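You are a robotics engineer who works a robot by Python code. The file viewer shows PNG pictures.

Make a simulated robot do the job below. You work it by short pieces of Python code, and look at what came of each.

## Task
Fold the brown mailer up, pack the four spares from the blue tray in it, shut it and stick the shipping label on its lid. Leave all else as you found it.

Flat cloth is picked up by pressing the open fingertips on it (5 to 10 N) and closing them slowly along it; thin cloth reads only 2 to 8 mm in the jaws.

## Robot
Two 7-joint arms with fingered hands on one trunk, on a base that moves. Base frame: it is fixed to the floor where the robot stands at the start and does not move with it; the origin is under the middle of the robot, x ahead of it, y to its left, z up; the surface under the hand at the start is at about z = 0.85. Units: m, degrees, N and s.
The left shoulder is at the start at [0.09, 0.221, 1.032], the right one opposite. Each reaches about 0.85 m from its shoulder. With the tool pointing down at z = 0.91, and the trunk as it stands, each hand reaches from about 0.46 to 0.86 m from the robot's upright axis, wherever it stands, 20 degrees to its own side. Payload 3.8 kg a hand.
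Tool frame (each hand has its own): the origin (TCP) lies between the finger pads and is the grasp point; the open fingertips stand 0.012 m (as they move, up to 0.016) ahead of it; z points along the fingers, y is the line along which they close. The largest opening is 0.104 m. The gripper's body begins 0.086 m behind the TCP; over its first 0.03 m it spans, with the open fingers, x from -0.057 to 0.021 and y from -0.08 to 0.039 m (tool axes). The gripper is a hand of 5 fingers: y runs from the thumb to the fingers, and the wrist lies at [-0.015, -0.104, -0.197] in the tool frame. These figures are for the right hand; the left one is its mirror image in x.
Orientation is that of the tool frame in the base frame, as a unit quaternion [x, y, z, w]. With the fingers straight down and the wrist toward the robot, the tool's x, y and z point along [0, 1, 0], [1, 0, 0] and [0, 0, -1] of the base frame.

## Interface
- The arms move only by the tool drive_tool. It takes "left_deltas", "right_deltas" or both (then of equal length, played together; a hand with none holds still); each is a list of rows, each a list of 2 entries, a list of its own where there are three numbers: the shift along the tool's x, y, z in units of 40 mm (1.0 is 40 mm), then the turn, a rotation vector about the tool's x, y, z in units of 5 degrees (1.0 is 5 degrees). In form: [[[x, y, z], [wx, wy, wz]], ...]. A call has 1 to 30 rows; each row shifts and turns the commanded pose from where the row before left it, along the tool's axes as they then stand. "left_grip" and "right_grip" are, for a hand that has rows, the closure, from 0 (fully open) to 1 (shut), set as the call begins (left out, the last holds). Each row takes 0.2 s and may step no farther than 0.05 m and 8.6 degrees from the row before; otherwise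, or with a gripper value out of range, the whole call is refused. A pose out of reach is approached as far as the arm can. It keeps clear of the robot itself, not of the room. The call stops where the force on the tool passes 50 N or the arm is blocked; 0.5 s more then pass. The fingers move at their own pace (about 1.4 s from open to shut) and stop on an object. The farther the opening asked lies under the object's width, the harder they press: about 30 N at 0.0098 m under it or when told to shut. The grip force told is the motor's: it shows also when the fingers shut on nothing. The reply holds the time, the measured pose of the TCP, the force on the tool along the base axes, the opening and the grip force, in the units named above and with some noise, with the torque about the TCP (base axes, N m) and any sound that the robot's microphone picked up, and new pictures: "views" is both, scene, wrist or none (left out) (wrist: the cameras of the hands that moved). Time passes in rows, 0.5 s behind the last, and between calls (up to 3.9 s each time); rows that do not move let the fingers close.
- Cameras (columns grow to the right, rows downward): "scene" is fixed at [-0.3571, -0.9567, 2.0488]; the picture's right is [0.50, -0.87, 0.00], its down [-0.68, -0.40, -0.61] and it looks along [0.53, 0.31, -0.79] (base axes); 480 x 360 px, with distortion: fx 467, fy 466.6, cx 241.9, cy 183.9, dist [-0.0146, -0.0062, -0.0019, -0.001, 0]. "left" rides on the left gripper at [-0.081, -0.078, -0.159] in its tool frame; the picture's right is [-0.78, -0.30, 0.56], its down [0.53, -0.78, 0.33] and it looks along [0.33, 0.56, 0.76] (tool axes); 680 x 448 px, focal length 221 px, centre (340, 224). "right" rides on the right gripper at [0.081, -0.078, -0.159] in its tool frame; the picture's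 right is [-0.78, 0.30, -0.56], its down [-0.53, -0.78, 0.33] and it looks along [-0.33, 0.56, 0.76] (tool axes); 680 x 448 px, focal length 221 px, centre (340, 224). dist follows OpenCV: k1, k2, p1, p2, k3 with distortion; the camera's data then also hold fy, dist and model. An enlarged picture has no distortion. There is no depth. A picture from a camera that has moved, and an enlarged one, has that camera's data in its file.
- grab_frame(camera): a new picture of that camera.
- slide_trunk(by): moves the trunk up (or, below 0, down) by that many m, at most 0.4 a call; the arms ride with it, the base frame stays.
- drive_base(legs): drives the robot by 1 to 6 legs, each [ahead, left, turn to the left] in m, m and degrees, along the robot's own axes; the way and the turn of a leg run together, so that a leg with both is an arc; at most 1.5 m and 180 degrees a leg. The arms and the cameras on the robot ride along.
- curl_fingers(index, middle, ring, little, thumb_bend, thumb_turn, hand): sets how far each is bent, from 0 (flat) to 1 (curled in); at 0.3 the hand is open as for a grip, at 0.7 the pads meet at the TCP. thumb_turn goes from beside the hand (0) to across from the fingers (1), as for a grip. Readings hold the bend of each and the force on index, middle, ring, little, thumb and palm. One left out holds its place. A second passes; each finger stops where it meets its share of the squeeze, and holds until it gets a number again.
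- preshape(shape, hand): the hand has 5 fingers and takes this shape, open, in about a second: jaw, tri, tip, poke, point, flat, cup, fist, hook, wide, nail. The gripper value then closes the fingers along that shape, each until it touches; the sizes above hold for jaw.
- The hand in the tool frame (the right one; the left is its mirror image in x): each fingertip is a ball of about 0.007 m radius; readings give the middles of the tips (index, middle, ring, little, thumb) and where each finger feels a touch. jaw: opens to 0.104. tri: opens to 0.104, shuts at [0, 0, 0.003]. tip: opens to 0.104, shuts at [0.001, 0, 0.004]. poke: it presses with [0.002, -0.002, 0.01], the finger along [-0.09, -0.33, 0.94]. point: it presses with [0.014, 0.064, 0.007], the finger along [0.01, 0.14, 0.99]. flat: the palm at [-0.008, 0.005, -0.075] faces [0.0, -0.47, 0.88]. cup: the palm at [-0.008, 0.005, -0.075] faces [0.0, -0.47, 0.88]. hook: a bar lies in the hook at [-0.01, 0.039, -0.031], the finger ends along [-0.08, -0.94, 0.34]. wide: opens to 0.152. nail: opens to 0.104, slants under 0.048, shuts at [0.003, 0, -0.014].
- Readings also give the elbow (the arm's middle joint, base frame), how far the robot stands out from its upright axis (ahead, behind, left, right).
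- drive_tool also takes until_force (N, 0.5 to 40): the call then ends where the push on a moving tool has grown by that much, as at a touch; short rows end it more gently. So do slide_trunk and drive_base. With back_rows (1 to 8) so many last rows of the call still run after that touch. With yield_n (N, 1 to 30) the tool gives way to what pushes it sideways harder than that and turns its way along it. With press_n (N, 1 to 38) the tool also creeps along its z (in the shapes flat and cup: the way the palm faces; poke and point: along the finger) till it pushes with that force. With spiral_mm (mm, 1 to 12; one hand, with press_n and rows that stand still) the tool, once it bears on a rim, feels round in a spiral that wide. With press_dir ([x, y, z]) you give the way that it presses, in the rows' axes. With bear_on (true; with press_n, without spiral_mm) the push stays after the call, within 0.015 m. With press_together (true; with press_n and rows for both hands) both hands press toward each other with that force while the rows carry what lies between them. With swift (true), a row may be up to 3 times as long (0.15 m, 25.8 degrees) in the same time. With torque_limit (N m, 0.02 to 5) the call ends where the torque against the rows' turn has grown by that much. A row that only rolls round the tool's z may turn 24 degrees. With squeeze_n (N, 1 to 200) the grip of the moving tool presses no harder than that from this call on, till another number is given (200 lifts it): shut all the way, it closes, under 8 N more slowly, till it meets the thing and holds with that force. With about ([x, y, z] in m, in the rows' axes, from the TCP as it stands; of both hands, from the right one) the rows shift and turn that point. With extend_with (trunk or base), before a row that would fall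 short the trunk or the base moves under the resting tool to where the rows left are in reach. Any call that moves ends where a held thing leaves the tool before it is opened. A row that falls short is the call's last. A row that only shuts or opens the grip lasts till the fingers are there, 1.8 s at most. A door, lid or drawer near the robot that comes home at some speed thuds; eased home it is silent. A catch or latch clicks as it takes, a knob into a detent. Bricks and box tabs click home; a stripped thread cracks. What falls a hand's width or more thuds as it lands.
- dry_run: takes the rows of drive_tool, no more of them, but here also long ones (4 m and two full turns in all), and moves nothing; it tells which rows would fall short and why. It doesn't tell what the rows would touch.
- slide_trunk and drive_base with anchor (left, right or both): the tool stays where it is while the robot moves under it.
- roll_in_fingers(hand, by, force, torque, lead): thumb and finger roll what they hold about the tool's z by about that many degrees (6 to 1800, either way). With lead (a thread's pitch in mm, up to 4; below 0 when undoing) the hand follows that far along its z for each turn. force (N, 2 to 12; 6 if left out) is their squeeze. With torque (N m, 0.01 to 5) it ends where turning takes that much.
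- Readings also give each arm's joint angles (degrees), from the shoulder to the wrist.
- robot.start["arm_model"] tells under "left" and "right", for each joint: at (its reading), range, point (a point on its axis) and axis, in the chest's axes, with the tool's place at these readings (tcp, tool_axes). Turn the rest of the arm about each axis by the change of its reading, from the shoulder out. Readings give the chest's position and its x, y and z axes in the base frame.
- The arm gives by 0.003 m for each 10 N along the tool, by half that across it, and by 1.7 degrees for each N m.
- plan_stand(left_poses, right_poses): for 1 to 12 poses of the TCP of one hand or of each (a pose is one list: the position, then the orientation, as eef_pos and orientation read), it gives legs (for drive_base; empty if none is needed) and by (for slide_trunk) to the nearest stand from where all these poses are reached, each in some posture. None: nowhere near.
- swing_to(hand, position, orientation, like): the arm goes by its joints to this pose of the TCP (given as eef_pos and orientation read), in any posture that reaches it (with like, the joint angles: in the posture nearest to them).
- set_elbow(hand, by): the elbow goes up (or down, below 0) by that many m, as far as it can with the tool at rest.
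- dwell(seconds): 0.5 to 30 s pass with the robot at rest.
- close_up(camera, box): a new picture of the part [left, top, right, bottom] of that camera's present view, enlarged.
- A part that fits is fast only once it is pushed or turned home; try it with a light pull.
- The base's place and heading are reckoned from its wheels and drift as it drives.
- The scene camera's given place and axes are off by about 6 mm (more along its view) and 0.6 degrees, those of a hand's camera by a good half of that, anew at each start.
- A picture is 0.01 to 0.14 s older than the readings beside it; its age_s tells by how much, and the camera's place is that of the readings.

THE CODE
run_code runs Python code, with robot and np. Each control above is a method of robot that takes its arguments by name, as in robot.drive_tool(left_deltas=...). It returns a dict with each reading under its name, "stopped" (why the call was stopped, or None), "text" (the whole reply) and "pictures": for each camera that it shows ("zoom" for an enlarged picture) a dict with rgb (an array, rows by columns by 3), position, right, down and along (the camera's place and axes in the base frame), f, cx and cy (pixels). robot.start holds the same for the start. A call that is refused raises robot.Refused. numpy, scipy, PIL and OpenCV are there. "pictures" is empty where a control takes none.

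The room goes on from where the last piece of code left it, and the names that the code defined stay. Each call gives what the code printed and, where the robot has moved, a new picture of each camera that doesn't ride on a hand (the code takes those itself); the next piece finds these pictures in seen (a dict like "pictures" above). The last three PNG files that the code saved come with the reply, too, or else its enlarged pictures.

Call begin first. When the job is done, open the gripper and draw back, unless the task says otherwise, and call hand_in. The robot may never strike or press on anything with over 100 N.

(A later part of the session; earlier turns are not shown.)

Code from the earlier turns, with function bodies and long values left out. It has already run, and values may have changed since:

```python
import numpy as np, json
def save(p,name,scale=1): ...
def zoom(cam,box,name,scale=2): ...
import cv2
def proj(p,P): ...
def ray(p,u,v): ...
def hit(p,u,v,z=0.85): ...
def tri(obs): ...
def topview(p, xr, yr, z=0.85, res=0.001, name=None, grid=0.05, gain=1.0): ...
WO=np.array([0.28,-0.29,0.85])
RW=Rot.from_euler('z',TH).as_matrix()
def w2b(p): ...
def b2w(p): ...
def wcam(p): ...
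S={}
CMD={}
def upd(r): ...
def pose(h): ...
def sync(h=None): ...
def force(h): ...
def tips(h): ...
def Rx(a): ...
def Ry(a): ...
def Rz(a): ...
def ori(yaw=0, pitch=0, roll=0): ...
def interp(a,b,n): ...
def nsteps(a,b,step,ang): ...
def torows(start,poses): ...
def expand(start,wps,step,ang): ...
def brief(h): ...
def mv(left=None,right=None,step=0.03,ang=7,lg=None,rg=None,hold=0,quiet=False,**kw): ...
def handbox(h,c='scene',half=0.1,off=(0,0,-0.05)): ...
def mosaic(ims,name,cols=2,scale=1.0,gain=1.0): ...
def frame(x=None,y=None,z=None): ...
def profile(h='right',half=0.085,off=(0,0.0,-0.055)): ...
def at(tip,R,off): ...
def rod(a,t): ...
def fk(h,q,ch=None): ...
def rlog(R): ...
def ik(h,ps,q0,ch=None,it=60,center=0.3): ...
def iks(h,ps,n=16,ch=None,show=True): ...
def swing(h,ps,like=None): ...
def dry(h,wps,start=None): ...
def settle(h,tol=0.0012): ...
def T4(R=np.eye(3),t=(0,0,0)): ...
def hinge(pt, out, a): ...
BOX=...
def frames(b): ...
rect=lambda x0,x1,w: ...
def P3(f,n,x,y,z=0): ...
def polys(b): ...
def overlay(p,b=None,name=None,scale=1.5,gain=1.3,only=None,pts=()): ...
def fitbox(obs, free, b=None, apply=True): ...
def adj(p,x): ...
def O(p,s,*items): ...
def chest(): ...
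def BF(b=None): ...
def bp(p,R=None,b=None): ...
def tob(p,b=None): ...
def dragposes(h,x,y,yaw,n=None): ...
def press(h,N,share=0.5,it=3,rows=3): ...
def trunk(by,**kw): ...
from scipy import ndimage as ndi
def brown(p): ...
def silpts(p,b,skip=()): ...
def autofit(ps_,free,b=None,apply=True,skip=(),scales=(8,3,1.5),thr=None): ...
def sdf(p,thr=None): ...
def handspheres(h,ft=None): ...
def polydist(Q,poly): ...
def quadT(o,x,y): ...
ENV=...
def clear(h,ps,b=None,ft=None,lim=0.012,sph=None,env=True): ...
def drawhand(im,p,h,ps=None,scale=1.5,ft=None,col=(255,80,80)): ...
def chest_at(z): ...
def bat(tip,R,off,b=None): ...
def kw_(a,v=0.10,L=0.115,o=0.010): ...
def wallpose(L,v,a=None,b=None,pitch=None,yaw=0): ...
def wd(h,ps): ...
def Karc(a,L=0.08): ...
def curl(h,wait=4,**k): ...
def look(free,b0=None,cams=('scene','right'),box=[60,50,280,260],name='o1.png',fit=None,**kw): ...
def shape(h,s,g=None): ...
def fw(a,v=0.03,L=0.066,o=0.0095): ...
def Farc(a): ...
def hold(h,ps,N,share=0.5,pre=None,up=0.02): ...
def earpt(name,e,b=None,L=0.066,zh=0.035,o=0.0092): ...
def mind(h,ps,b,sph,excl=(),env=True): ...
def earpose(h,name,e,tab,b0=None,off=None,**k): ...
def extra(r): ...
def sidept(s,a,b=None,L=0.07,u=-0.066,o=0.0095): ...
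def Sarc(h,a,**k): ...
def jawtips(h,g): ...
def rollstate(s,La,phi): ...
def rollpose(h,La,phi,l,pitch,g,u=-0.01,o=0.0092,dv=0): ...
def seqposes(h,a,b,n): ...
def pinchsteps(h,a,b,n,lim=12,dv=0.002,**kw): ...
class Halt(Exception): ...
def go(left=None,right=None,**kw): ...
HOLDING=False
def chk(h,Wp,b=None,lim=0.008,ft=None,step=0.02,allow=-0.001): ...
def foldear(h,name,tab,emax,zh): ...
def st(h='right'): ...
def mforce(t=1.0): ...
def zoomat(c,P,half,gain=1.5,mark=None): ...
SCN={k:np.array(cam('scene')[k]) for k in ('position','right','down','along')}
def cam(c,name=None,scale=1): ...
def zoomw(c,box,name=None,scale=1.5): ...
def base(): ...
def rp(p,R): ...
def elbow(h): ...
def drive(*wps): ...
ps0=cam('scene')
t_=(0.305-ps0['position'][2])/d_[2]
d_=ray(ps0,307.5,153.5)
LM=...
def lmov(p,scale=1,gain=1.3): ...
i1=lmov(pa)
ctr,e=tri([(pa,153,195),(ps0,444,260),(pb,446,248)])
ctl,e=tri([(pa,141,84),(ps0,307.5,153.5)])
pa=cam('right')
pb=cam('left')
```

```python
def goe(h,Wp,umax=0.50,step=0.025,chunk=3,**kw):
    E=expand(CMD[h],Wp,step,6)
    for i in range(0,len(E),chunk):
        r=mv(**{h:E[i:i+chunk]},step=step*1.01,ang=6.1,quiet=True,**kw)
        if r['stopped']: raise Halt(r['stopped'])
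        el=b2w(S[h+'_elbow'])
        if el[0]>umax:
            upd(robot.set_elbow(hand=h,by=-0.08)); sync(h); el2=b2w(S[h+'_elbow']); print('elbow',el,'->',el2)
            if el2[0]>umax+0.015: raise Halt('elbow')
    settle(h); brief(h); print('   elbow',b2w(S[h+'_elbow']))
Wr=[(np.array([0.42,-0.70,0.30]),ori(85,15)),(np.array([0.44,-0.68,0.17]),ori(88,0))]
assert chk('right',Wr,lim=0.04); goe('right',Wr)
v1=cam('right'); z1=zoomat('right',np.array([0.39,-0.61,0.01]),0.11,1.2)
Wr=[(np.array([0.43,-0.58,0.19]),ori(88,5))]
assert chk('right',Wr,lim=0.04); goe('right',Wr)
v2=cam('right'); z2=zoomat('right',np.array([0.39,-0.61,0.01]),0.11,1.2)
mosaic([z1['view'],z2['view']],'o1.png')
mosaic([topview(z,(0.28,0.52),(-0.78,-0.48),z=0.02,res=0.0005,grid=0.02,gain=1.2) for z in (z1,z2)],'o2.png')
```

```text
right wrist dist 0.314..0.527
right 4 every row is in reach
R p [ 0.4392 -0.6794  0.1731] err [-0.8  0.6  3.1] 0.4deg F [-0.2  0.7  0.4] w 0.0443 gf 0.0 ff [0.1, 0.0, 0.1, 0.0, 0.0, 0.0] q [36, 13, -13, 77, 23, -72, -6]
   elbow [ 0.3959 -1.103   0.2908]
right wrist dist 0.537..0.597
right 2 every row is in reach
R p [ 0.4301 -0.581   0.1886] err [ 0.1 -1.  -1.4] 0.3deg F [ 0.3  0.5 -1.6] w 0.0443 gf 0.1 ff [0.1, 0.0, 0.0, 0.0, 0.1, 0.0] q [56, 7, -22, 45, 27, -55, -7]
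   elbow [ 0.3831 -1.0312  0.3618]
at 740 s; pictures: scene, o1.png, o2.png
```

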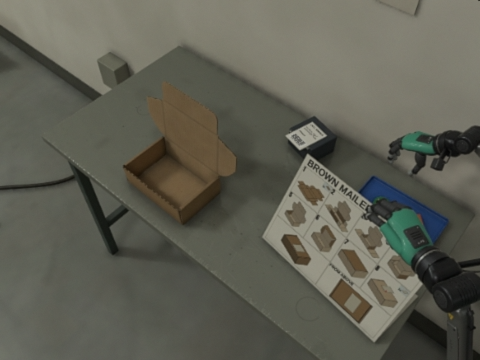

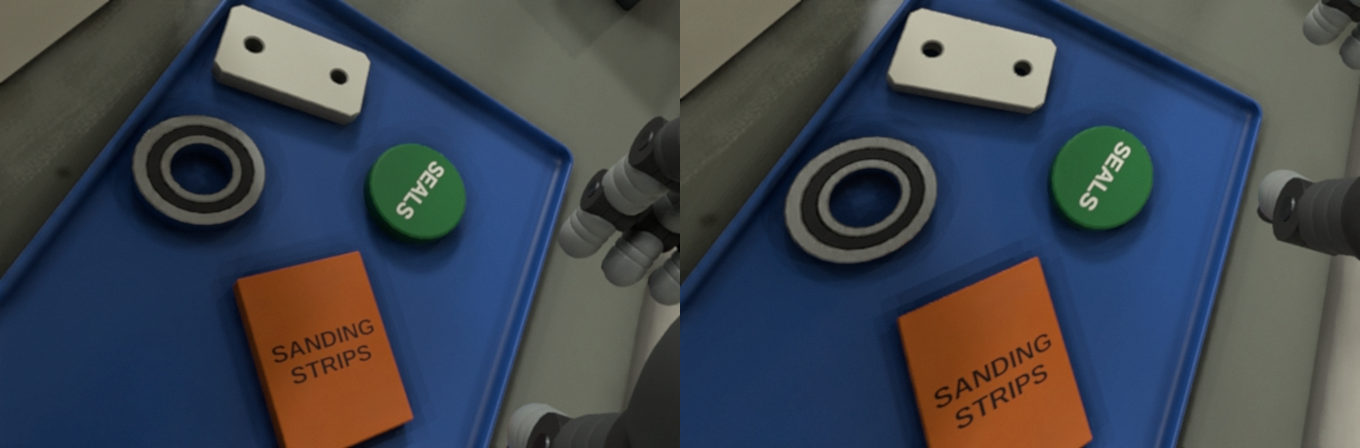

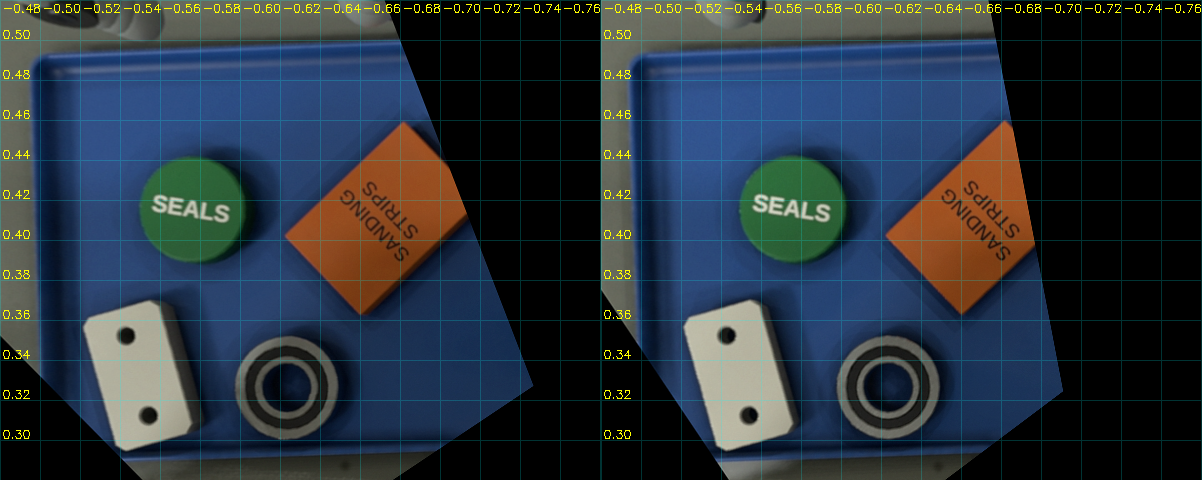

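```python
IT=dict(orange=dict(c=(0.411,-0.671),yaw=44,w=0.054),tin=dict(c=(0.4155,-0.5755),yaw=88,w=0.053),white=dict(c=(0.3325,-0.5485),yaw=105.6,w=0.038),bearing=dict(c=(0.326,-0.6235),yaw=100,w=0.052))
Wr=[(np.array([0.42,-0.68,0.17]),ori(70,0))]; goe('right',Wr)
trunk(-0.12,anchor='both'); print(b2w(S['left_elbow']),b2w(S['right_elbow']))
shape('right','tri',0.28); print(S['right_grip_width'])
def gpose(it,z,pitch=0):
    R=ori(it['yaw'],pitch); return (np.array([it['c'][0],it['c'][1],z])+R@[0.002,0,0],R)
Wr=[gpose(IT['orange'],0.055)]
assert chk('right',Wr+[gpose(IT['orange'],0.0165)],lim=0.03); goe('right',Wr)
z1=zoomat('right',np.array([0.411,-0.671,0.03]),0.075,1.2)
def marks(z,pts,col=(255,0,0)):
    s=z['view'].shape[0]/z['rgb'].shape[0]
    for X in pts:
        uv=(proj(z,X)[0]+0.5)*s-0.5; cv2.circle(z['view'],(int(uv[0]),int(uv[1])),3,col,-1)
    return z['view']
T=tips('right'); marks(z1,T); marks(z1,[[t[0],t[1],0.02] for t in T[[0,1,4]]],(0,255,0))
mosaic([z1['view'],topview(z1,(0.33,0.49),(-0.76,-0.58),z=0.02,res=0.0004,grid=0.02,gain=1.2)],'o1.png'); print(T)
```

```text
R p [ 0.4191 -0.6797  0.171 ] err [-0.9  0.3  1. ] 0.4deg F [ 0.6 -0.9  0.4] w 0.0443 gf 0.1 ff [0.0, 0.1, 0.1, 0.1, 0.0, 0.1] q [36, 15, -24, 80, 13, -74, 23]
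   elbow [ 0.4007 -1.1039  0.2891]
chest [ 0.0614 -1.2138  0.3848]
[-0.0626 -0.9156  0.1745] [ 0.418  -1.0631  0.1953]
right tri [[0.0086, 0.0433, 0.0039], [-0.0096, 0.0439, 0.0046], [-0.0246, -0.0077, -0.0562], [-0.0369, -0.0074, -0.0603], [0.0001, -0.0463, 0.0036]]
0.0752
right wrist dist 0.480..0.525
   6 / 8 table:middleTip 24(indexTip 24)
   7 / 8 table:middleTip 4(indexTip 5)
right 3 every row is in reach
R p [ 0.4099 -0.6697  0.0528] err [ 0.2 -0.1 -2.2] 0.2deg F [ 0.1  0.8 -0.2] w 0.0752 gf 0.0 ff [0.0, 0.0, 0.0, 0.0, 0.0, 0.0] q [42, 11, -30, 80, -2, -86, 52]
   elbow [ 0.3871 -1.0662  0.1713]
[[ 0.435  -0.6334  0.049 ]
 [ 0.4481 -0.6461  0.0483]
 [ 0.4213 -0.6928  0.109 ]
 [ 0.4301 -0.7014  0.1131]
 [ 0.3765 -0.7019  0.0491]]
at 753 s; pictures: scene, o1.png
```

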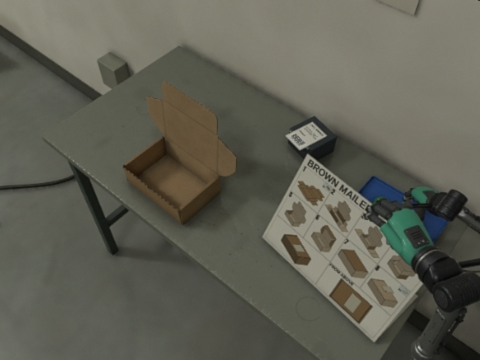

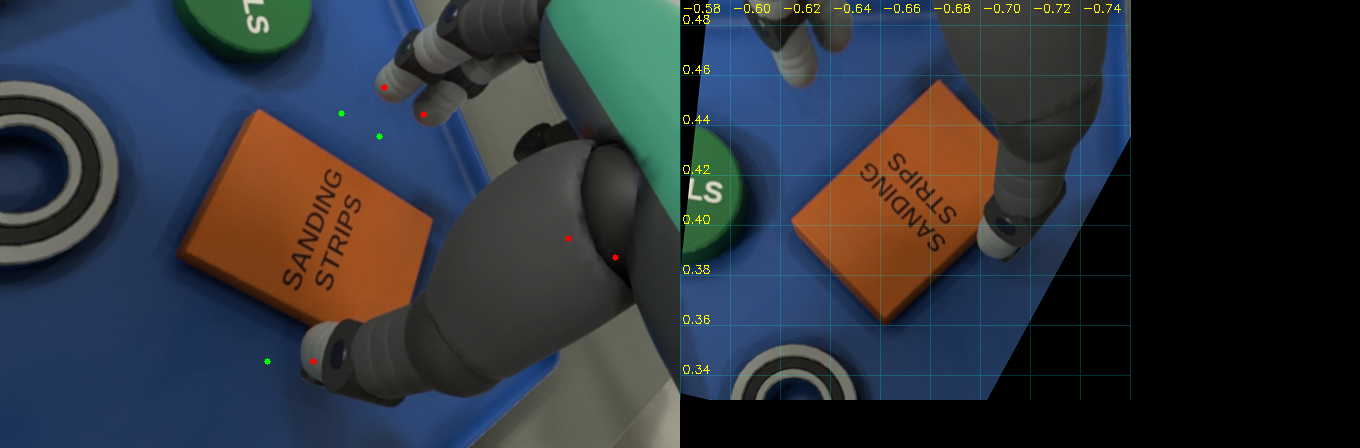

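```python
def pick(it,N=14,h='right'):
    global HOLDING
    mv(**{h:[gpose(it,0.024)]},step=0.008,quiet=True,until_force=3); 
    if pose(h)[0][2]>0.028: raise Halt('touched early')
    r=mv(**{h:[gpose(it,0.010)]},step=0.003,quiet=True,until_force=2.5); sync(h); zt=CMD[h][0][2]; print('touch z',zt,S[h+'_finger forces'])
    if zt>0.021: raise Halt('touched early')
    mv(**{h:[gpose(it,zt+0.002)]},quiet=True)
    mv(**{h:[CMD[h]],h[0]+'g':1},squeeze_n=N,hold=5); HOLDING=True
    it['zg']=pose(h)[0][2]; print(np.round(S[h+'_fingertips'],4)[[0,1,4]].tolist())
    p,R=CMD[h]; r=mv(**{h:[(p+[0,0,0.04],R)]},step=0.006); print(mforce())
    if r['stopped']: raise Halt(r['stopped'])
IT['orange']['c']=(0.410,-0.672)
pick(IT['orange'])
z1=zoomat('right',pose('right')[0],0.075,1.2); save({'rgb':z1['view']},'z1.png')
```

```text
STOPPED stopped in row 4 (right hand): the force on the tool changed by as much as was asked; the commanded pose now lies on the row's line, as far along as the tool got
touch z 0.016800000000000037 [0.0, 0.7, 0.1, 0.0, 0.0, 0.0]
R p [ 0.4084 -0.6698  0.0183] err [-0.2  0.8 -0.5] 0.2deg F [-0.1  0.5 -0.4] w 0.0497 gf 14.5 ff [6.8, 7.0, 0.0, 0.0, 13.8, 0.0] q [41, 13, -34, 77, -1, -82, 56]
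[[0.0084, 0.0321, 0.0035], [-0.009, 0.0315, 0.0044], [0.0001, -0.0335, 0.0028]]
R p [ 0.4072 -0.6711  0.0607] err [-1.5 -0.6  1.9] 0.1deg F [ 0.3 -1.1 -0.3] w 0.0494 gf 13.6 ff [6.7, 7.0, 0.0, 0.0, 13.7, 0.0] q [43, 13, -33, 81, 1, -88, 54]
{'left': array([0.08, 0.03, 0.36]), 'right': array([-0.08,  0.15, -0.16])}
at 762 s; pictures: scene, z1.png
```

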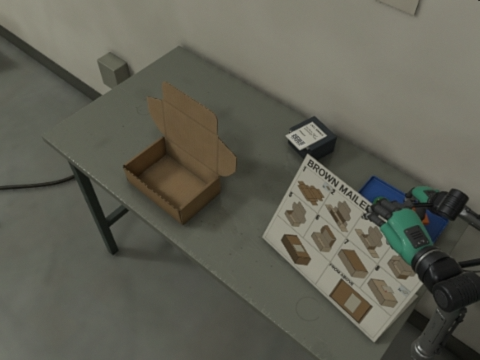

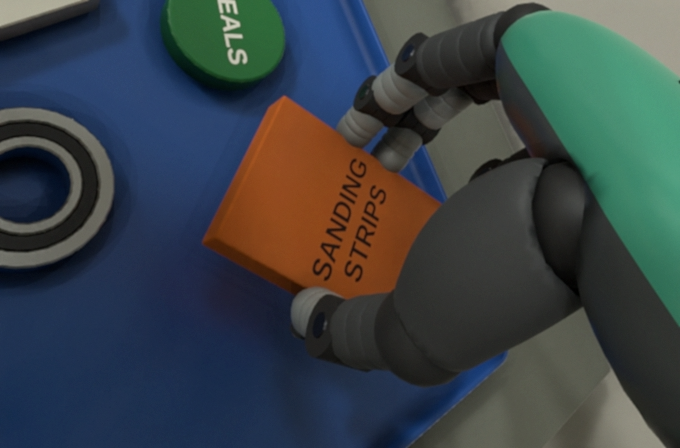

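```python
def travel(h='right',pitch=20):
    sg=1 if h=='left' else -1
    Wp=[rp([0.50,sg*0.15,0.39],ori(-sg*8,pitch))]
    return Wp
def tuck(h):
    if abs(elbow(h)[1])>0.30:
        upd(robot.set_elbow(hand=h,by=-0.2)); sync(h)
    print(h,'elbow',elbow(h),S['stands out'],S[h+'_grip_width'],S[h+'_finger forces'])
def leave_bay():
    p,R=CMD['right']
    Wr=[(np.array([max(p[0],0.38),p[1]-0.01,0.09]),R),(np.array([0.41,-0.69,0.2]),ori(80,0)),(np.array([0.39,-0.73,0.33]),ori(80,10))]+travel()
    assert chk('right',Wr,lim=0.025,allow=0.004); goe('right',Wr,step=0.02,chunk=4); tuck('right'); tuck('left')
    drive((-0.25,-1.24,72),(-0.25,-1.24,0),(-0.53,-0.97,0))
    drive((-0.50,0.04,0)); print(S['right_grip_width'],S['right_finger forces'])
leave_bay()
pa=cam('right'); pb=cam('left'); mosaic([lmov(pb),lmov(pa)],'o1.png')
```

```text
right wrist dist 0.349..0.503
right 7 every row is in reach
R p [ 0.3685 -0.7754  0.3887] err [ 1.4  1.3 -1.3] 0.4deg F [ 0.5 -0.  -0.6] w 0.0484 gf 14.2 ff [6.8, 7.3, 0.0, 0.0, 14.0, 0.0] q [59, 26, -18, 123, 32, -108, 28]
   elbow [ 0.4729 -1.0616  0.2558]
right elbow [ 0.2717 -0.2331  0.2184] [0.553, 0.381, 0.349, 0.332] 0.0488 [6.5, 6.6, 0.0, 0.1, 13.4, 0.0]
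left elbow [0.2334 0.2091 0.1758] [0.553, 0.381, 0.349, 0.332] 0.0455 [0.0, 0.0, 0.0, 0.0, 0.0, 0.0]
base [-0.5504 -0.9684  0.4   ]
base [-0.4978  0.0416 -0.3   ]
0.0484 [6.9, 6.9, 0.0, 0.0, 13.8, 0.0]
at 785 s; pictures: scene, o1.png
```

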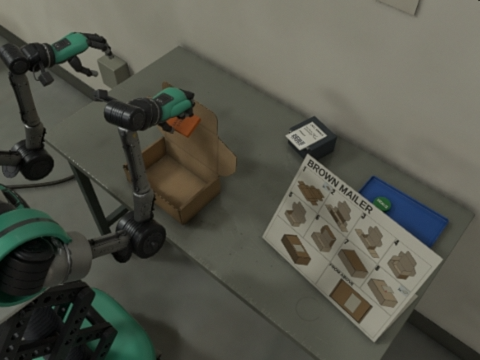

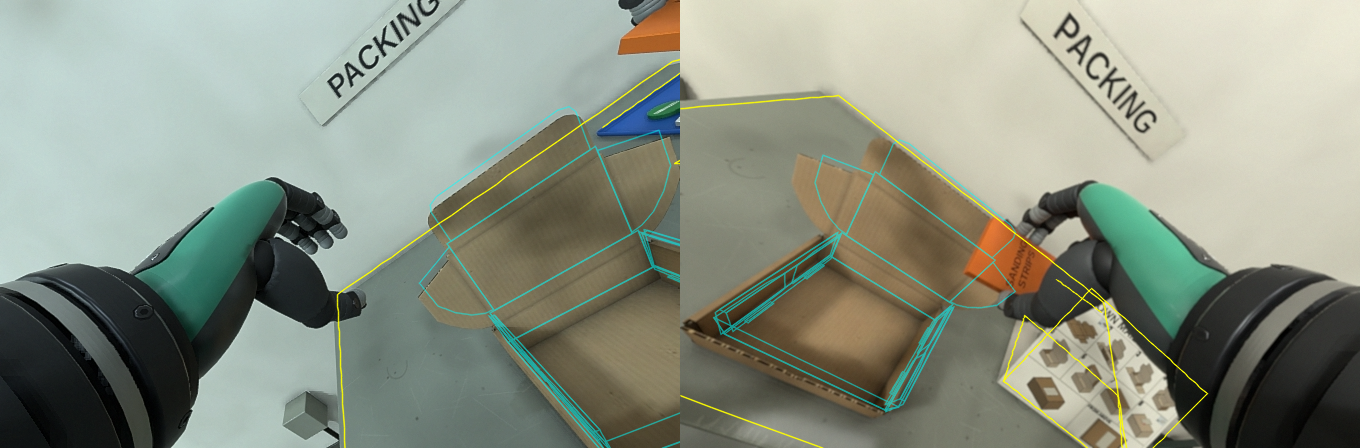

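```python
def cam(c,name=None,scale=1):
    p=wcam(robot.grab_frame(camera=c)['pictures'][c]); p['name']=c
    if c=='scene': p.update(SCN)
    if name: save(p,name,scale)
    return p
def zoomw(c,box,name=None,scale=1.5):
    p=wcam(robot.close_up(camera=c,box=[int(round(b)) for b in box])['pictures']['zoom']); p['name']=c
    if c=='scene': p.update(SCN)
    if name: save(p,name,scale)
    return p
THR=dict(scene=0.16,left=0.07,right=0.22)
def sdf(p,thr=None):
    m=brown(p); thr=thr if thr is not None else THR[p.get('name','scene')]
    M=ndi.binary_opening(m>thr,iterations=1)
    return ndi.distance_transform_edt(~M)-ndi.distance_transform_edt(M)+np.where(M,0.5,-0.5),M
def reframe(b):
    # b: the box as the hands see it; BOX: where it truly is. Move the work frame so that they agree.
    global RW,WO
    dR=Rz(b['yaw']-BOX['yaw']); cb=w2b([b['x'],b['y'],0]); RW=RW@dR; WO=cb-RW@np.array([BOX['x'],BOX['y'],0]); sync()
    print('reframed by',round(b['x']-BOX['x'],4),round(b['y']-BOX['y'],4),round(b['yaw']-BOX['yaw'],2))
def localize(cams=('left','right'),guess=(0,0,0),show=True):
    P=[cam(c) for c in cams]
    b=autofit(P,['x','y','yaw'],b=dict(BOX,x=BOX['x']+guess[0],y=BOX['y']+guess[1],yaw=BOX['yaw']+guess[2]),apply=False,scales=(20,8,3,1.5)); reframe(b)
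    if show: mosaic([lmov(cam(c)) for c in cams],'o1.png')
p0=zoomw('scene',[100,70,260,240]); autofit([p0],['x','y','yaw','K'],apply=False)
localize(guess=(-0.015,0.015,0))
```

```text
{'x': 0.0362, 'y': -0.03, 'yaw': -0.3, 'K': 86.5} inl 0.70 297
{'x': 0.0201, 'y': -0.0182, 'yaw': 0.7} inl 0.51 452
reframed by -0.0167 0.0113 0.97
at 785 s; pictures: o1.png
```

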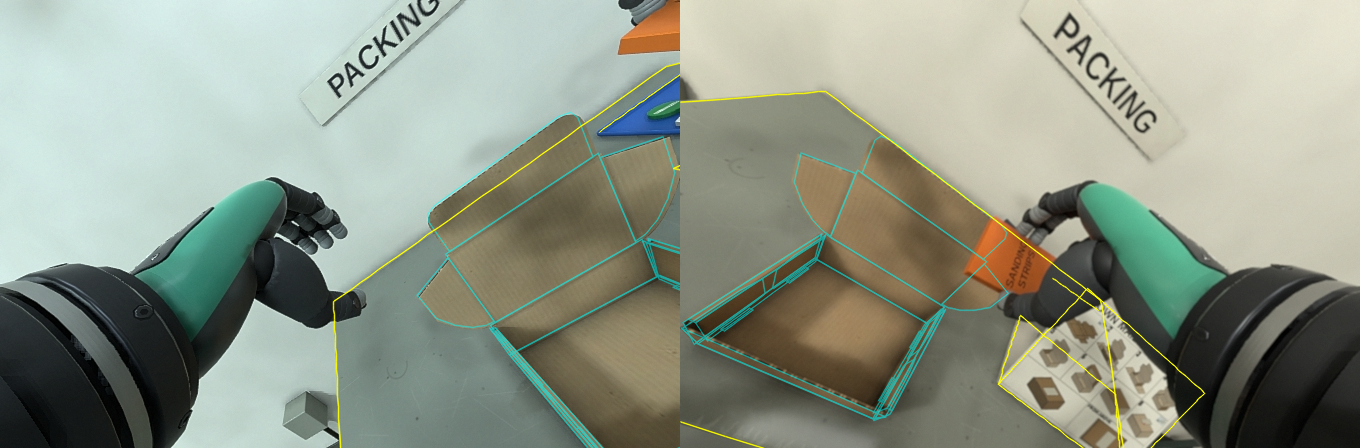

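```python
def place(u,v,yaw,gopen,pitch=0,h='right'):
    global HOLDING
    G=lambda z:bp([u,v,z],ori(yaw,pitch))
    Wr=[(G(0.25)[0]+[-0.01,0,0],G(0.25)[1]),G(0.12),G(0.03)]
    ft=np.array(S[h+'_fingertips']); print('open:',clear(h,G(0.018),ft=ft+np.array([[0,1,0],[0,1,0],[0,0,0],[0,0,0],[0,-1,0]])*0.008,lim=0.02))
    assert chk(h,Wr,lim=0.012,allow=0.003)
    go(**{h:Wr[:2]},step=0.025); r=mv(**{h:Wr[2:]},step=0.012,until_force=4,quiet=True)
    if r['stopped']: raise Halt('touch early')
    r=mv(**{h:[G(0.010)]},step=0.003,until_force=2.5,quiet=True); sync(h); print('down at',pose(h)[0],S[h+'_finger forces'])
    if pose(h)[0][2]>0.024: raise Halt('high')
    HOLDING=False
    mv(**{h:[CMD[h]],h[0]+'g':gopen},hold=3,squeeze_n=200)
    go(**{h:[G(0.05),G(0.13)]},step=0.012)
place(-0.018,-0.04,0,0.34)
P_=look(None,cams=('scene','right'),box=[110,110,250,235])
```

```text
open: base:middleTip 3(indexTip 4), table:middleTip 6(indexTip 7), F:thumb2 7
right wrist dist 0.350..0.416
right 6 every row is in reach
R p [ 0.0193 -0.0691  0.1198] err [ 0.7  0.2 -0.2] 0.2deg F [ 0.2  0.1 -1.6] w 0.0482 gf 14.0 ff [6.8, 6.8, 0.0, 0.0, 13.6, 0.0] q [32, 18, -31, 113, 11, -96, 34]
STOPPED stopped in row 7 (right hand): the force on the tool changed by as much as was asked; the commanded pose now lies on the row's line, as far along as the tool got
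down at [ 0.02   -0.0702  0.0183] [7.1, 7.1, 0.1, 0.0, 14.1, 0.1]
R p [ 0.0189 -0.0718  0.0176] err [-1.1 -1.6 -0.7] 0.1deg F [ 0.5  0.1 -0.3] w 0.0695 gf 0.1 ff [0.0, 0.1, 0.0, 0.1, 0.0, 0.1] q [23, 20, -34, 106, 6, -80, 36]
R p [ 0.0176 -0.0689  0.1287] err [-1.   0.5 -1.3] 0.4deg F [-0.4 -0.7 -0.5] w 0.0695 gf 0.1 ff [0.0, 0.0, 0.0, 0.0, 0.1, 0.0] q [33, 17, -30, 114, 11, -98, 33]
at 799 s; pictures: scene, o1.png
```

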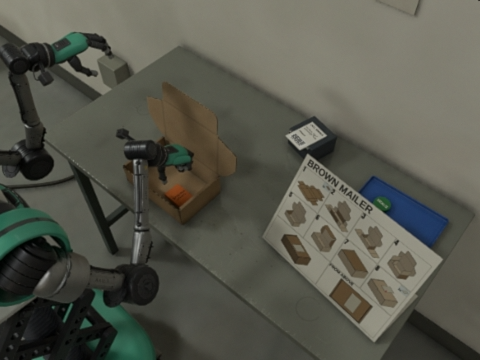

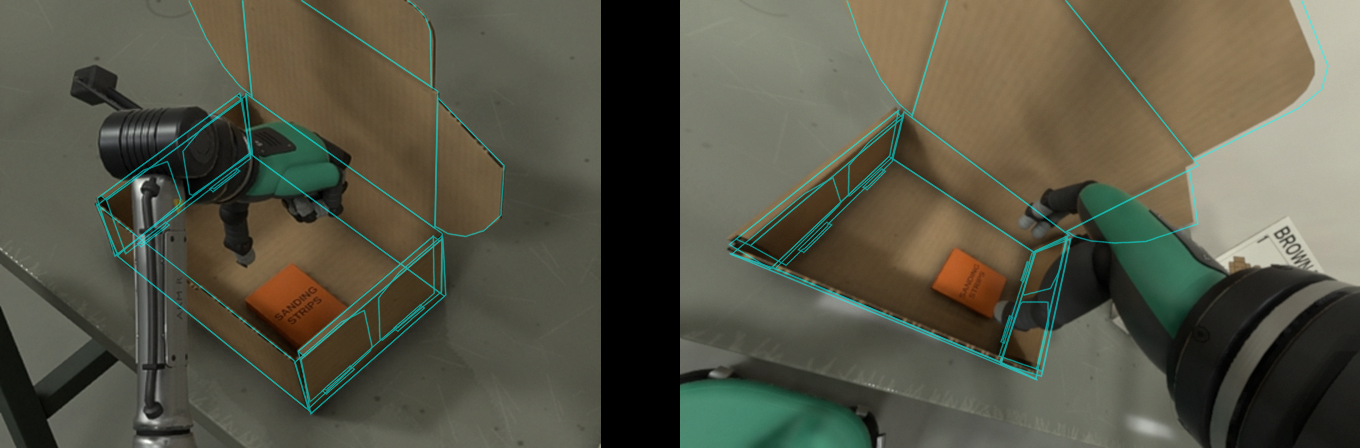

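```python
def to_bay(stand=(0.09,-1.165,74)):
    Wr=[(np.array([0.0,-0.09,0.26]),ori(8,8))]+travel()
    assert chk('right',Wr,lim=0.025,allow=0.004); go(right=Wr,quiet=True); tuck('right'); tuck('left')
    drive((-0.53,-0.97,0)); drive((-0.25,-1.24,40),(0.04,-1.24,stand[2])); drive(stand)
    Wr=[(np.array([0.41,-0.70,0.32]),ori(85,12)),(np.array([0.43,-0.66,0.17]),ori(88,0))]
    assert chk('right',Wr,lim=0.03,allow=0.01); goe('right',Wr,chunk=4)
    return survey()
def survey(zc=0.02):
    z=zoomat('right',np.array([0.39,-0.59,0.01]),0.125,1.2)
    xr,yr,res=(0.26,0.53),(-0.72,-0.46),0.0005
    im=topview(z,xr,yr,z=zc,res=res,grid=None); hsv=cv2.cvtColor(im,cv2.COLOR_RGB2HSV).astype(int); out={}
    blue=(hsv[...,0]>100)&(hsv[...,0]<125)&(hsv[...,1]>90); tray=ndi.binary_fill_holes(ndi.binary_closing(blue,iterations=6)); 
    obj=ndi.binary_opening(ndi.binary_fill_holes(~blue&(hsv[...,2]>45)),iterations=4); lab,n=ndi.label(obj)
    for name,M in (('tin',(hsv[...,0]>50)&(hsv[...,0]<85)&(hsv[...,1]>90)),('white',(hsv[...,1]<50)&(hsv[...,2]>150))):
        M=ndi.binary_opening(ndi.binary_fill_holes(M),iterations=8); l,k=ndi.label(M)
        if k:
            i=np.argmax(ndi.sum(M,l,range(1,k+1)))+1; pts=np.argwhere(l==i)
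            (c,rw),(a,b),ang=cv2.minAreaRect(pts[:,::-1].astype(np.float32)); out[name]=(round(xr[1]-rw*res,4),round(yr[1]-c*res,4),round(a*res,3),round(b*res,3),round(ang,1))
    print(out)
    mosaic([lmov(cam('right')),topview(z,xr,yr,z=zc,res=0.0006,grid=0.02,gain=1.2)],'o1.png'); return out
out=to_bay()
```

```text
right wrist dist 0.343..0.382
right 4 every row is in reach
right elbow [ 0.271  -0.2566  0.2276] [0.56, 0.383, 0.332, 0.331] 0.0695 [0.0, 0.1, 0.0, 0.0, 0.1, 0.0]
left elbow [0.2319 0.2106 0.1723] [0.56, 0.383, 0.332, 0.331] 0.0455 [0.0, 0.0, 0.0, 0.0, 0.0, 0.0]
base [-0.5382 -1.0054  0.0294]
base [ 0.0529 -1.2482 75.2294]
base [ 0.0917 -1.1666 74.2294]
right wrist dist 0.358..0.453
right 4 every row is in reach
R p [ 0.4296 -0.6587  0.1715] err [-0.4  1.3  1.5] 0.5deg F [ 0.3 -0.1 -0.1] w 0.0695 gf 0.0 ff [0.0, 0.0, 0.0, 0.0, 0.0, 0.0] q [42, 17, -13, 97, 25, -93, 4]
   elbow [ 0.4427 -1.0318  0.1762]
{'tin': (0.4124, -0.5781, 0.053, 0.053, 45.0), 'white': (0.329, -0.5505, 0.068, 0.038, 73.6)}
at 825 s; pictures: scene, o1.png
```

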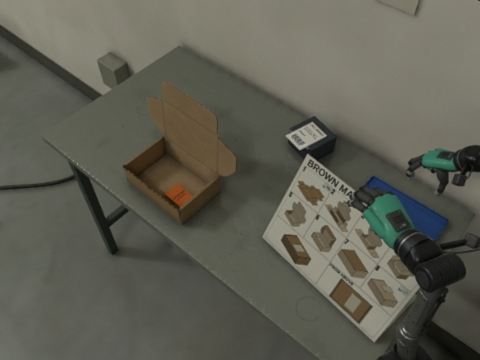

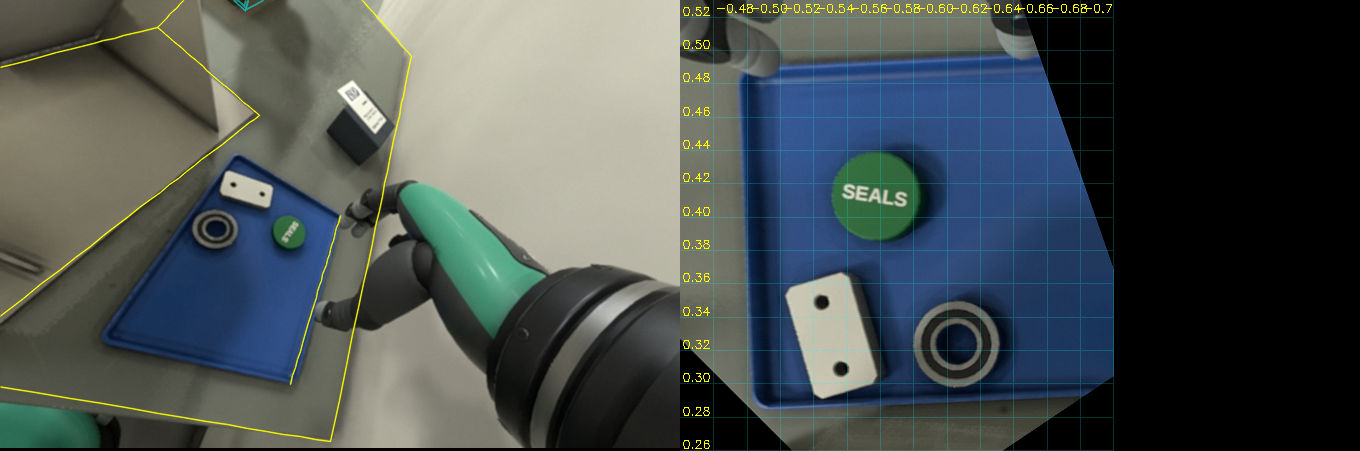

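```python
def hover(name,g):
    it=IT[name]; mv(right=[CMD['right']],rg=g,hold=2,quiet=True); print(S['right_grip_width'])
    Wr=[(np.array([max(it['c'][0],0.36),it['c'][1]-0.02,0.11]),ori(it['yaw'],0)),gpose(it,0.05)]
    assert chk('right',Wr+[gpose(it,0.018)],lim=0.03); goe('right',Wr,chunk=4)
    c=np.array([*it['c'],0.02]); z=zoomat('right',c+[0,0,0.01],0.07,1.2); T=tips('right'); marks(z,T[[0,1,4]])
    xr,yr,res=(c[0]-0.07,c[0]+0.07),(c[1]-0.07,c[1]+0.07),0.0003125
    im=topview(z,xr,yr,z=0.02,res=res,grid=0.02,gain=1.2)
    for t in T[[0,1,4]]: cv2.circle(im,(int((yr[1]-t[1])/res),int((xr[1]-t[0])/res)),int(0.0075/res),(255,0,0),1)
    cv2.circle(im,(224,224),3,(255,0,0),-1)
    mosaic([z['view'],im],'o1.png')
IT['white'].update(c=(0.329,-0.551),yaw=106.4)
hover('white',0.53)
```

```text
0.0486
right wrist dist 0.465..0.580
   11 / 13 table:middleTip 22(indexTip 23)
   12 / 13 table:middleTip 6(indexTip 7)
right 4 every row is in reach
R p [ 0.3265 -0.5506  0.0503] err [-0.6  1.   0.3] 0.3deg F [-0.9  0.2  0.3] w 0.0488 gf 0.1 ff [0.0, 0.0, 0.0, 0.0, 0.0, 0.1] q [53, 7, -31, 58, 34, -64, -10]
   elbow [ 0.3939 -0.9731  0.2103]
at 830 s; pictures: scene, o1.png
```

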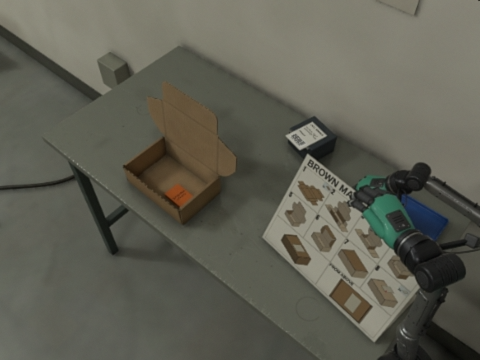

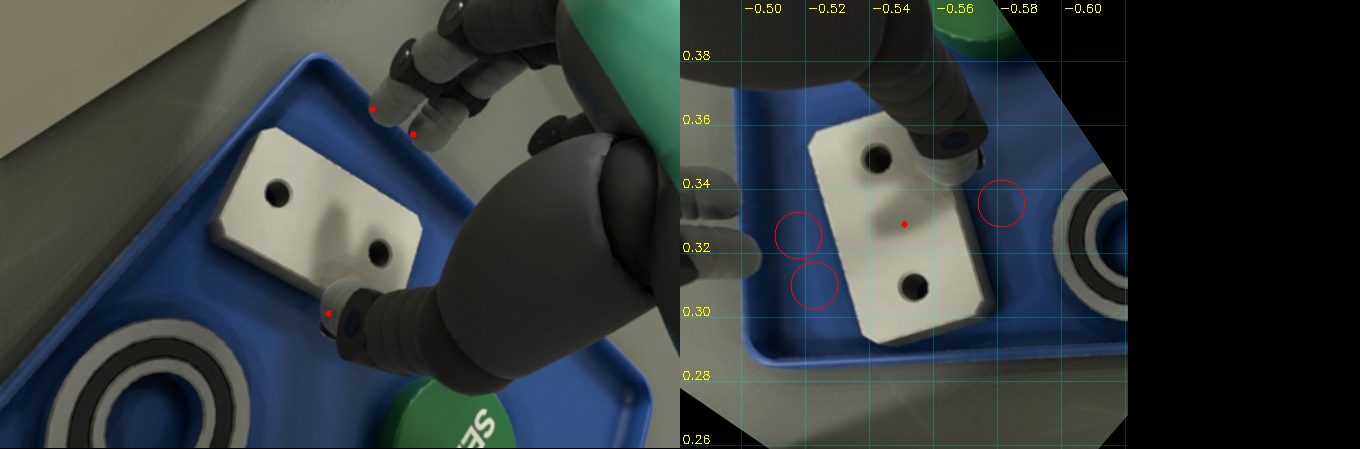

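```python
IT['white'].update(c=(0.3285,-0.5525))
pick(IT['white'])
z1=zoomat('right',pose('right')[0],0.075,1.2); save({'rgb':z1['view']},'z1.png')
assert S['right_grip_width']>0.028
def leave_bay():
    p,R=CMD['right']
    Wr=[(np.array([max(p[0],0.38),p[1]-0.01,0.09]),R),(np.array([0.41,-0.69,0.2]),ori(80,0)),(np.array([0.39,-0.73,0.33]),ori(80,10))]+travel()
    assert chk('right',Wr,lim=0.025,allow=0.004); goe('right',Wr,step=0.02,chunk=4); tuck('right'); tuck('left')
    b=base(); drive((0.04,-1.24,b[2]),(-0.25,-1.24,b[2]),(-0.25,-1.24,0),(-0.53,-0.97,0))
    drive((-0.50,0.04,0)); print(S['right_grip_width'],S['right_finger forces'])
leave_bay()
localize(guess=(-0.008,0.005,0))
```

```text
STOPPED stopped in row 5 (right hand): the force on the tool changed by as much as was asked; the commanded pose now lies on the row's line, as far along as the tool got
touch z 0.016100000000000003 [0.4, 0.2, 0.0, 0.0, 0.1, 0.0]
R p [ 0.3269 -0.5534  0.0178] err [ 0.3 -0.3 -0.3] 0.6deg F [0.1 0.5 0.6] w 0.0335 gf 14.0 ff [6.7, 6.9, 0.0, 0.0, 13.5, 0.0] q [52, 6, -31, 55, 35, -60, -12]
[[0.0076, 0.0242, 0.0049], [-0.0083, 0.0238, 0.0032], [0.0005, -0.0242, 0.004]]
R p [ 0.3262 -0.5537  0.0589] err [-0.4 -0.6  0.8] 0.5deg F [ 0.5 -0.8 -1.6] w 0.0335 gf 14.3 ff [6.5, 6.7, 0.0, 0.0, 13.4, 0.0] q [53, 7, -31, 60, 34, -66, -10]
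{'left': array([ 0.06, -0.03,  0.03]), 'right': array([ 0.25, -0.08,  0.11])}
right wrist dist 0.349..0.565
right 7 every row is in reach
elbow [ 0.5162 -1.0186  0.2722] -> [ 0.4376 -0.9812  0.2306]
R p [ 0.3758 -0.7248  0.39  ] err [0. 0. 0.] 0.0deg F [0.2 0.  0. ] w 0.0340 gf 13.3 ff [6.6, 7.6, 0.0, 0.0, 14.2, 0.0] q [56, 13, -11, 123, 21, -113, 17]
   elbow [ 0.4376 -0.9812  0.2306]
right elbow [ 0.2725 -0.2826  0.2306] [0.549, 0.393, 0.361, 0.343] 0.034 [6.6, 7.6, 0.0, 0.0, 14.2, 0.0]
left elbow [0.235  0.2102 0.1702] [0.549, 0.393, 0.361, 0.343] 0.0455 [0.0, 0.1, 0.0, 0.0, 0.0, 0.1]
base [-0.5562 -0.9591  0.0294]
base [-0.4991  0.0477  0.5294]
0.0337 [6.9, 6.1, 0.0, 0.1, 13.0, 0.0]
{'x': 0.0136, 'y': -0.0254, 'yaw': 1.8} inl 0.50 424
reframed by -0.0232 0.0041 2.07
at 862 s; pictures: scene, z1.png, o1.png
```

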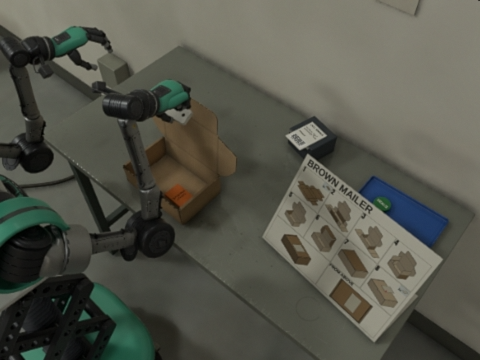

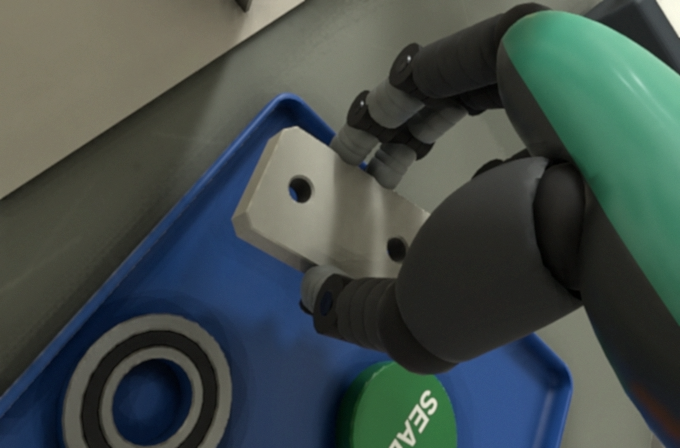

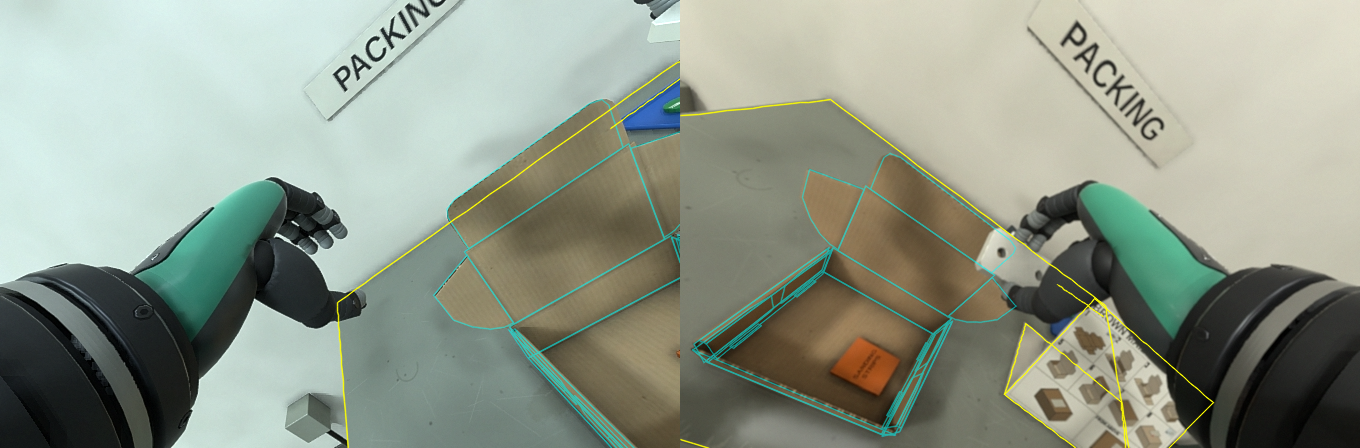

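```python
place(-0.025,0.046,0,0.5)
P_=look(None,cams=('scene','right'),box=[110,110,250,235],name='o2.png')
def goe(h,Wp,umax=0.45,step=0.025,chunk=2,**kw):
    E=expand(CMD[h],Wp,step,6); mx=0
    for i in range(0,len(E),2):
        r=mv(**{h:E[i:i+2]},step=0.035,ang=7.5,quiet=True,**kw)
        if r['stopped']: raise Halt(r['stopped'])
        el=b2w(S[h+'_elbow']); mx=max(mx,el[0])
        if el[0]>umax:
            upd(robot.set_elbow(hand=h,by=-0.08)); sync(h); el2=b2w(S[h+'_elbow'])
            if el2[0]>umax+0.02: raise Halt('elbow')
    settle(h); brief(h); print('   elbow',b2w(S[h+'_elbow']),'max u %.3f'%mx)
out=to_bay((0.06,-1.175,74))
```

```text
open: base:indexTip 3(middleTip 4), F:thumb1 4, table:indexTip 6(middleTip 7)
right wrist dist 0.348..0.418
   20 / 22 F:thumb1 10
   21 / 22 F:thumb1 8
right 7 every row is in reach
R p [0.0126 0.0175 0.1194] err [ 0.5  0.9 -0.6] 0.3deg F [ 0.1 -0.1 -0.3] w 0.0337 gf 13.9 ff [6.7, 6.1, 0.1, 0.0, 12.9, 0.1] q [42, 20, -48, 112, 15, -98, 51]
STOPPED stopped in row 6 (right hand): the force on the tool changed by as much as was asked; the commanded pose now lies on the row's line, as far along as the tool got
down at [0.0137 0.0179 0.0165] [6.8, 6.7, 0.1, 0.1, 13.4, 0.0]
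R p [0.0124 0.0194 0.0156] err [-1.3  1.5 -0.9] 0.0deg F [-0.3  0.2 -0.5] w 0.0516 gf 0.2 ff [0.1, 0.0, 0.0, 0.1, 0.1, 0.1] q [35, 22, -53, 105, 9, -83, 54]
R p [0.0105 0.0162 0.1315] err [-1.5 -0.4  1.5] 0.2deg F [ 0.2 -0.2  0.3] w 0.0516 gf 0.0 ff [0.1, 0.1, 0.0, 0.1, 0.0, 0.1] q [43, 20, -47, 113, 16, -99, 50]
right wrist dist 0.326..0.381
right 5 every row is in reach
right elbow [ 0.274  -0.2623  0.2252] [0.548, 0.318, 0.351, 0.335] 0.0516 [0.0, 0.1, 0.0, 0.0, 0.0, 0.0]
left elbow [0.2372 0.2112 0.1744] [0.548, 0.318, 0.351, 0.335] 0.0455 [0.0, 0.0, 0.0, 0.0, 0.1, 0.0]
base [-0.5415 -0.985  -1.7364]
base [ 0.0571 -1.2487 75.6636]
base [ 0.0582 -1.1722 74.1636]
right wrist dist 0.352..0.469
right 4 every row is in reach
R p [ 0.4292 -0.6614  0.1701] err [-0.8 -1.4  0.1] 0.1deg F [0.1 0.3 0.3] w 0.0516 gf 0.2 ff [0.0, 0.0, 0.0, 0.1, 0.0, 0.0] q [42, 17, -9, 94, 25, -92, -1]
   elbow [ 0.4123 -1.0339  0.1784] max u 0.418
{'tin': (0.4136, -0.5756, 0.053, 0.053, 45.0)}
at 904 s; pictures: scene, o2.png, o1.png
```

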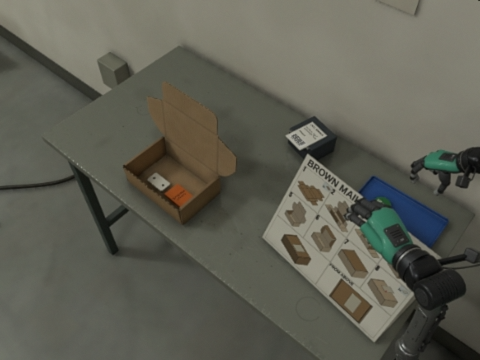

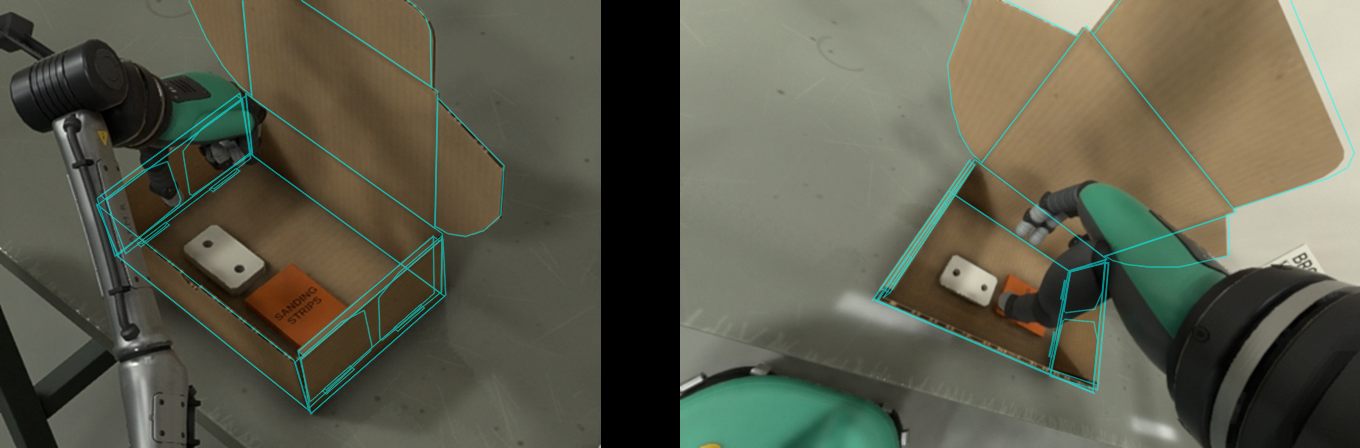

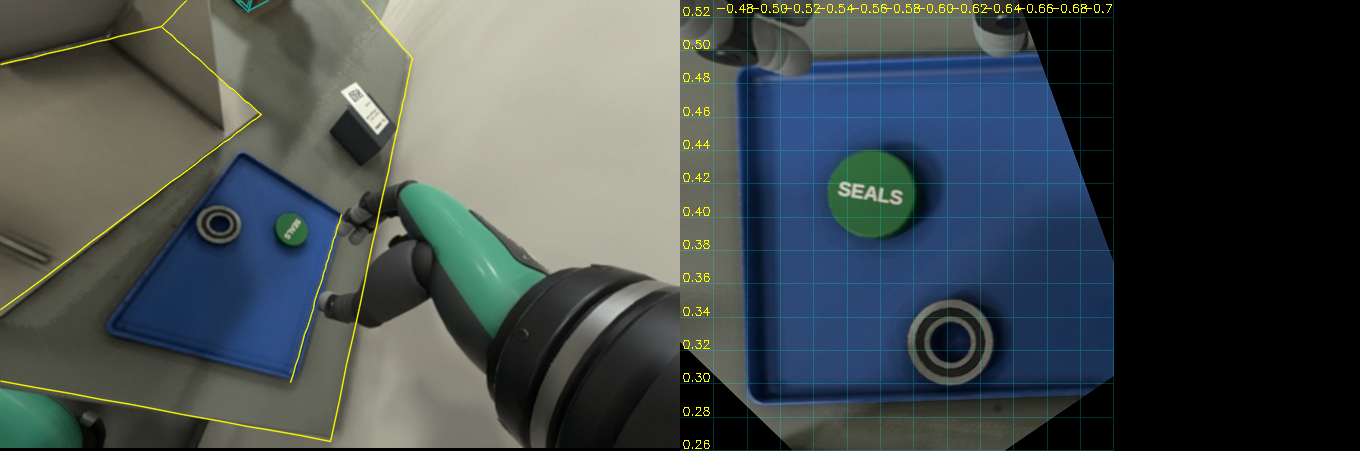

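```python
IT['bearing'].update(c=(0.324,-0.6235),yaw=98)
hover('bearing',0.33)
```

```text
0.0689
right wrist dist 0.470..0.513
   9 / 11 table:middleTip 22(indexTip 22)
   10 / 11 table:middleTip 6(indexTip 6)
right 4 every row is in reach
R p [ 0.3223 -0.6235  0.0485] err [ 0.3  0.3 -1.5] 0.3deg F [ 0.5 -0.7 -0.5] w 0.0685 gf 0.0 ff [0.1, 0.0, 0.0, 0.1, 0.1, 0.0] q [38, 13, -25, 83, 26, -73, 0]
   elbow [ 0.3836 -1.0412  0.1625] max u 0.396
at 909 s; pictures: scene, o1.png
```

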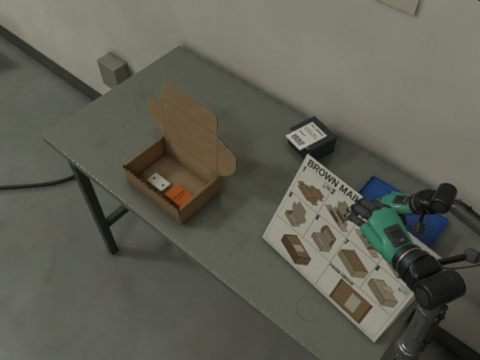

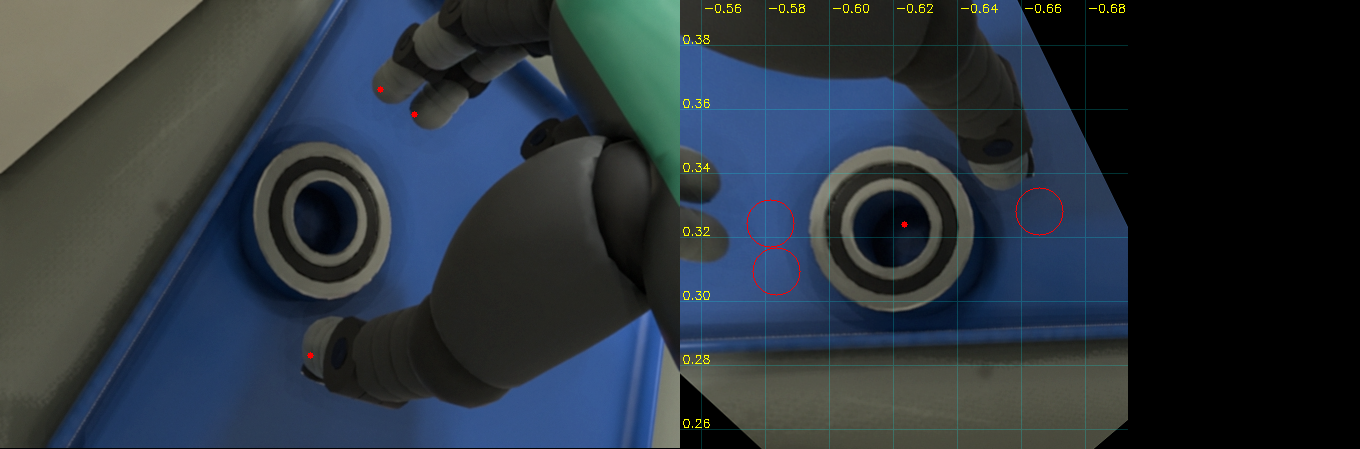

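```python
IT['bearing'].update(c=(0.3225,-0.622))
pick(IT['bearing'],20)
z1=zoomat('right',pose('right')[0],0.075,1.2); save({'rgb':z1['view']},'z1.png')
```

```text
STOPPED stopped in row 5 (right hand): the force on the tool changed by as much as was asked; the commanded pose now lies on the row's line, as far along as the tool got
touch z 0.015000000000000013 [0.0, 1.1, 0.0, 0.0, 0.0, 0.0]
R p [ 0.322  -0.6229  0.0173] err [ 1.5 -0.6  0.3] 0.3deg F [ 0.6 -0.4  0.3] w 0.0410 gf 20.4 ff [9.4, 9.7, 0.0, 0.0, 19.0, 0.1] q [36, 13, -25, 80, 25, -68, -1]
[[0.0098, 0.0284, 0.0031], [-0.0098, 0.0287, 0.0046], [-0.0007, -0.0303, 0.0032]]
R p [ 0.3215 -0.6219  0.0581] err [1.  0.4 1.1] 0.3deg F [ 0.2 -0.5 -1.2] w 0.0411 gf 19.9 ff [9.2, 9.6, 0.0, 0.0, 19.0, 0.0] q [39, 13, -25, 84, 26, -74, 0]
{'left': array([-0.15,  0.12,  0.05]), 'right': array([ 0.02, -0.08, -1.3 ])}
at 918 s; pictures: scene, z1.png
```

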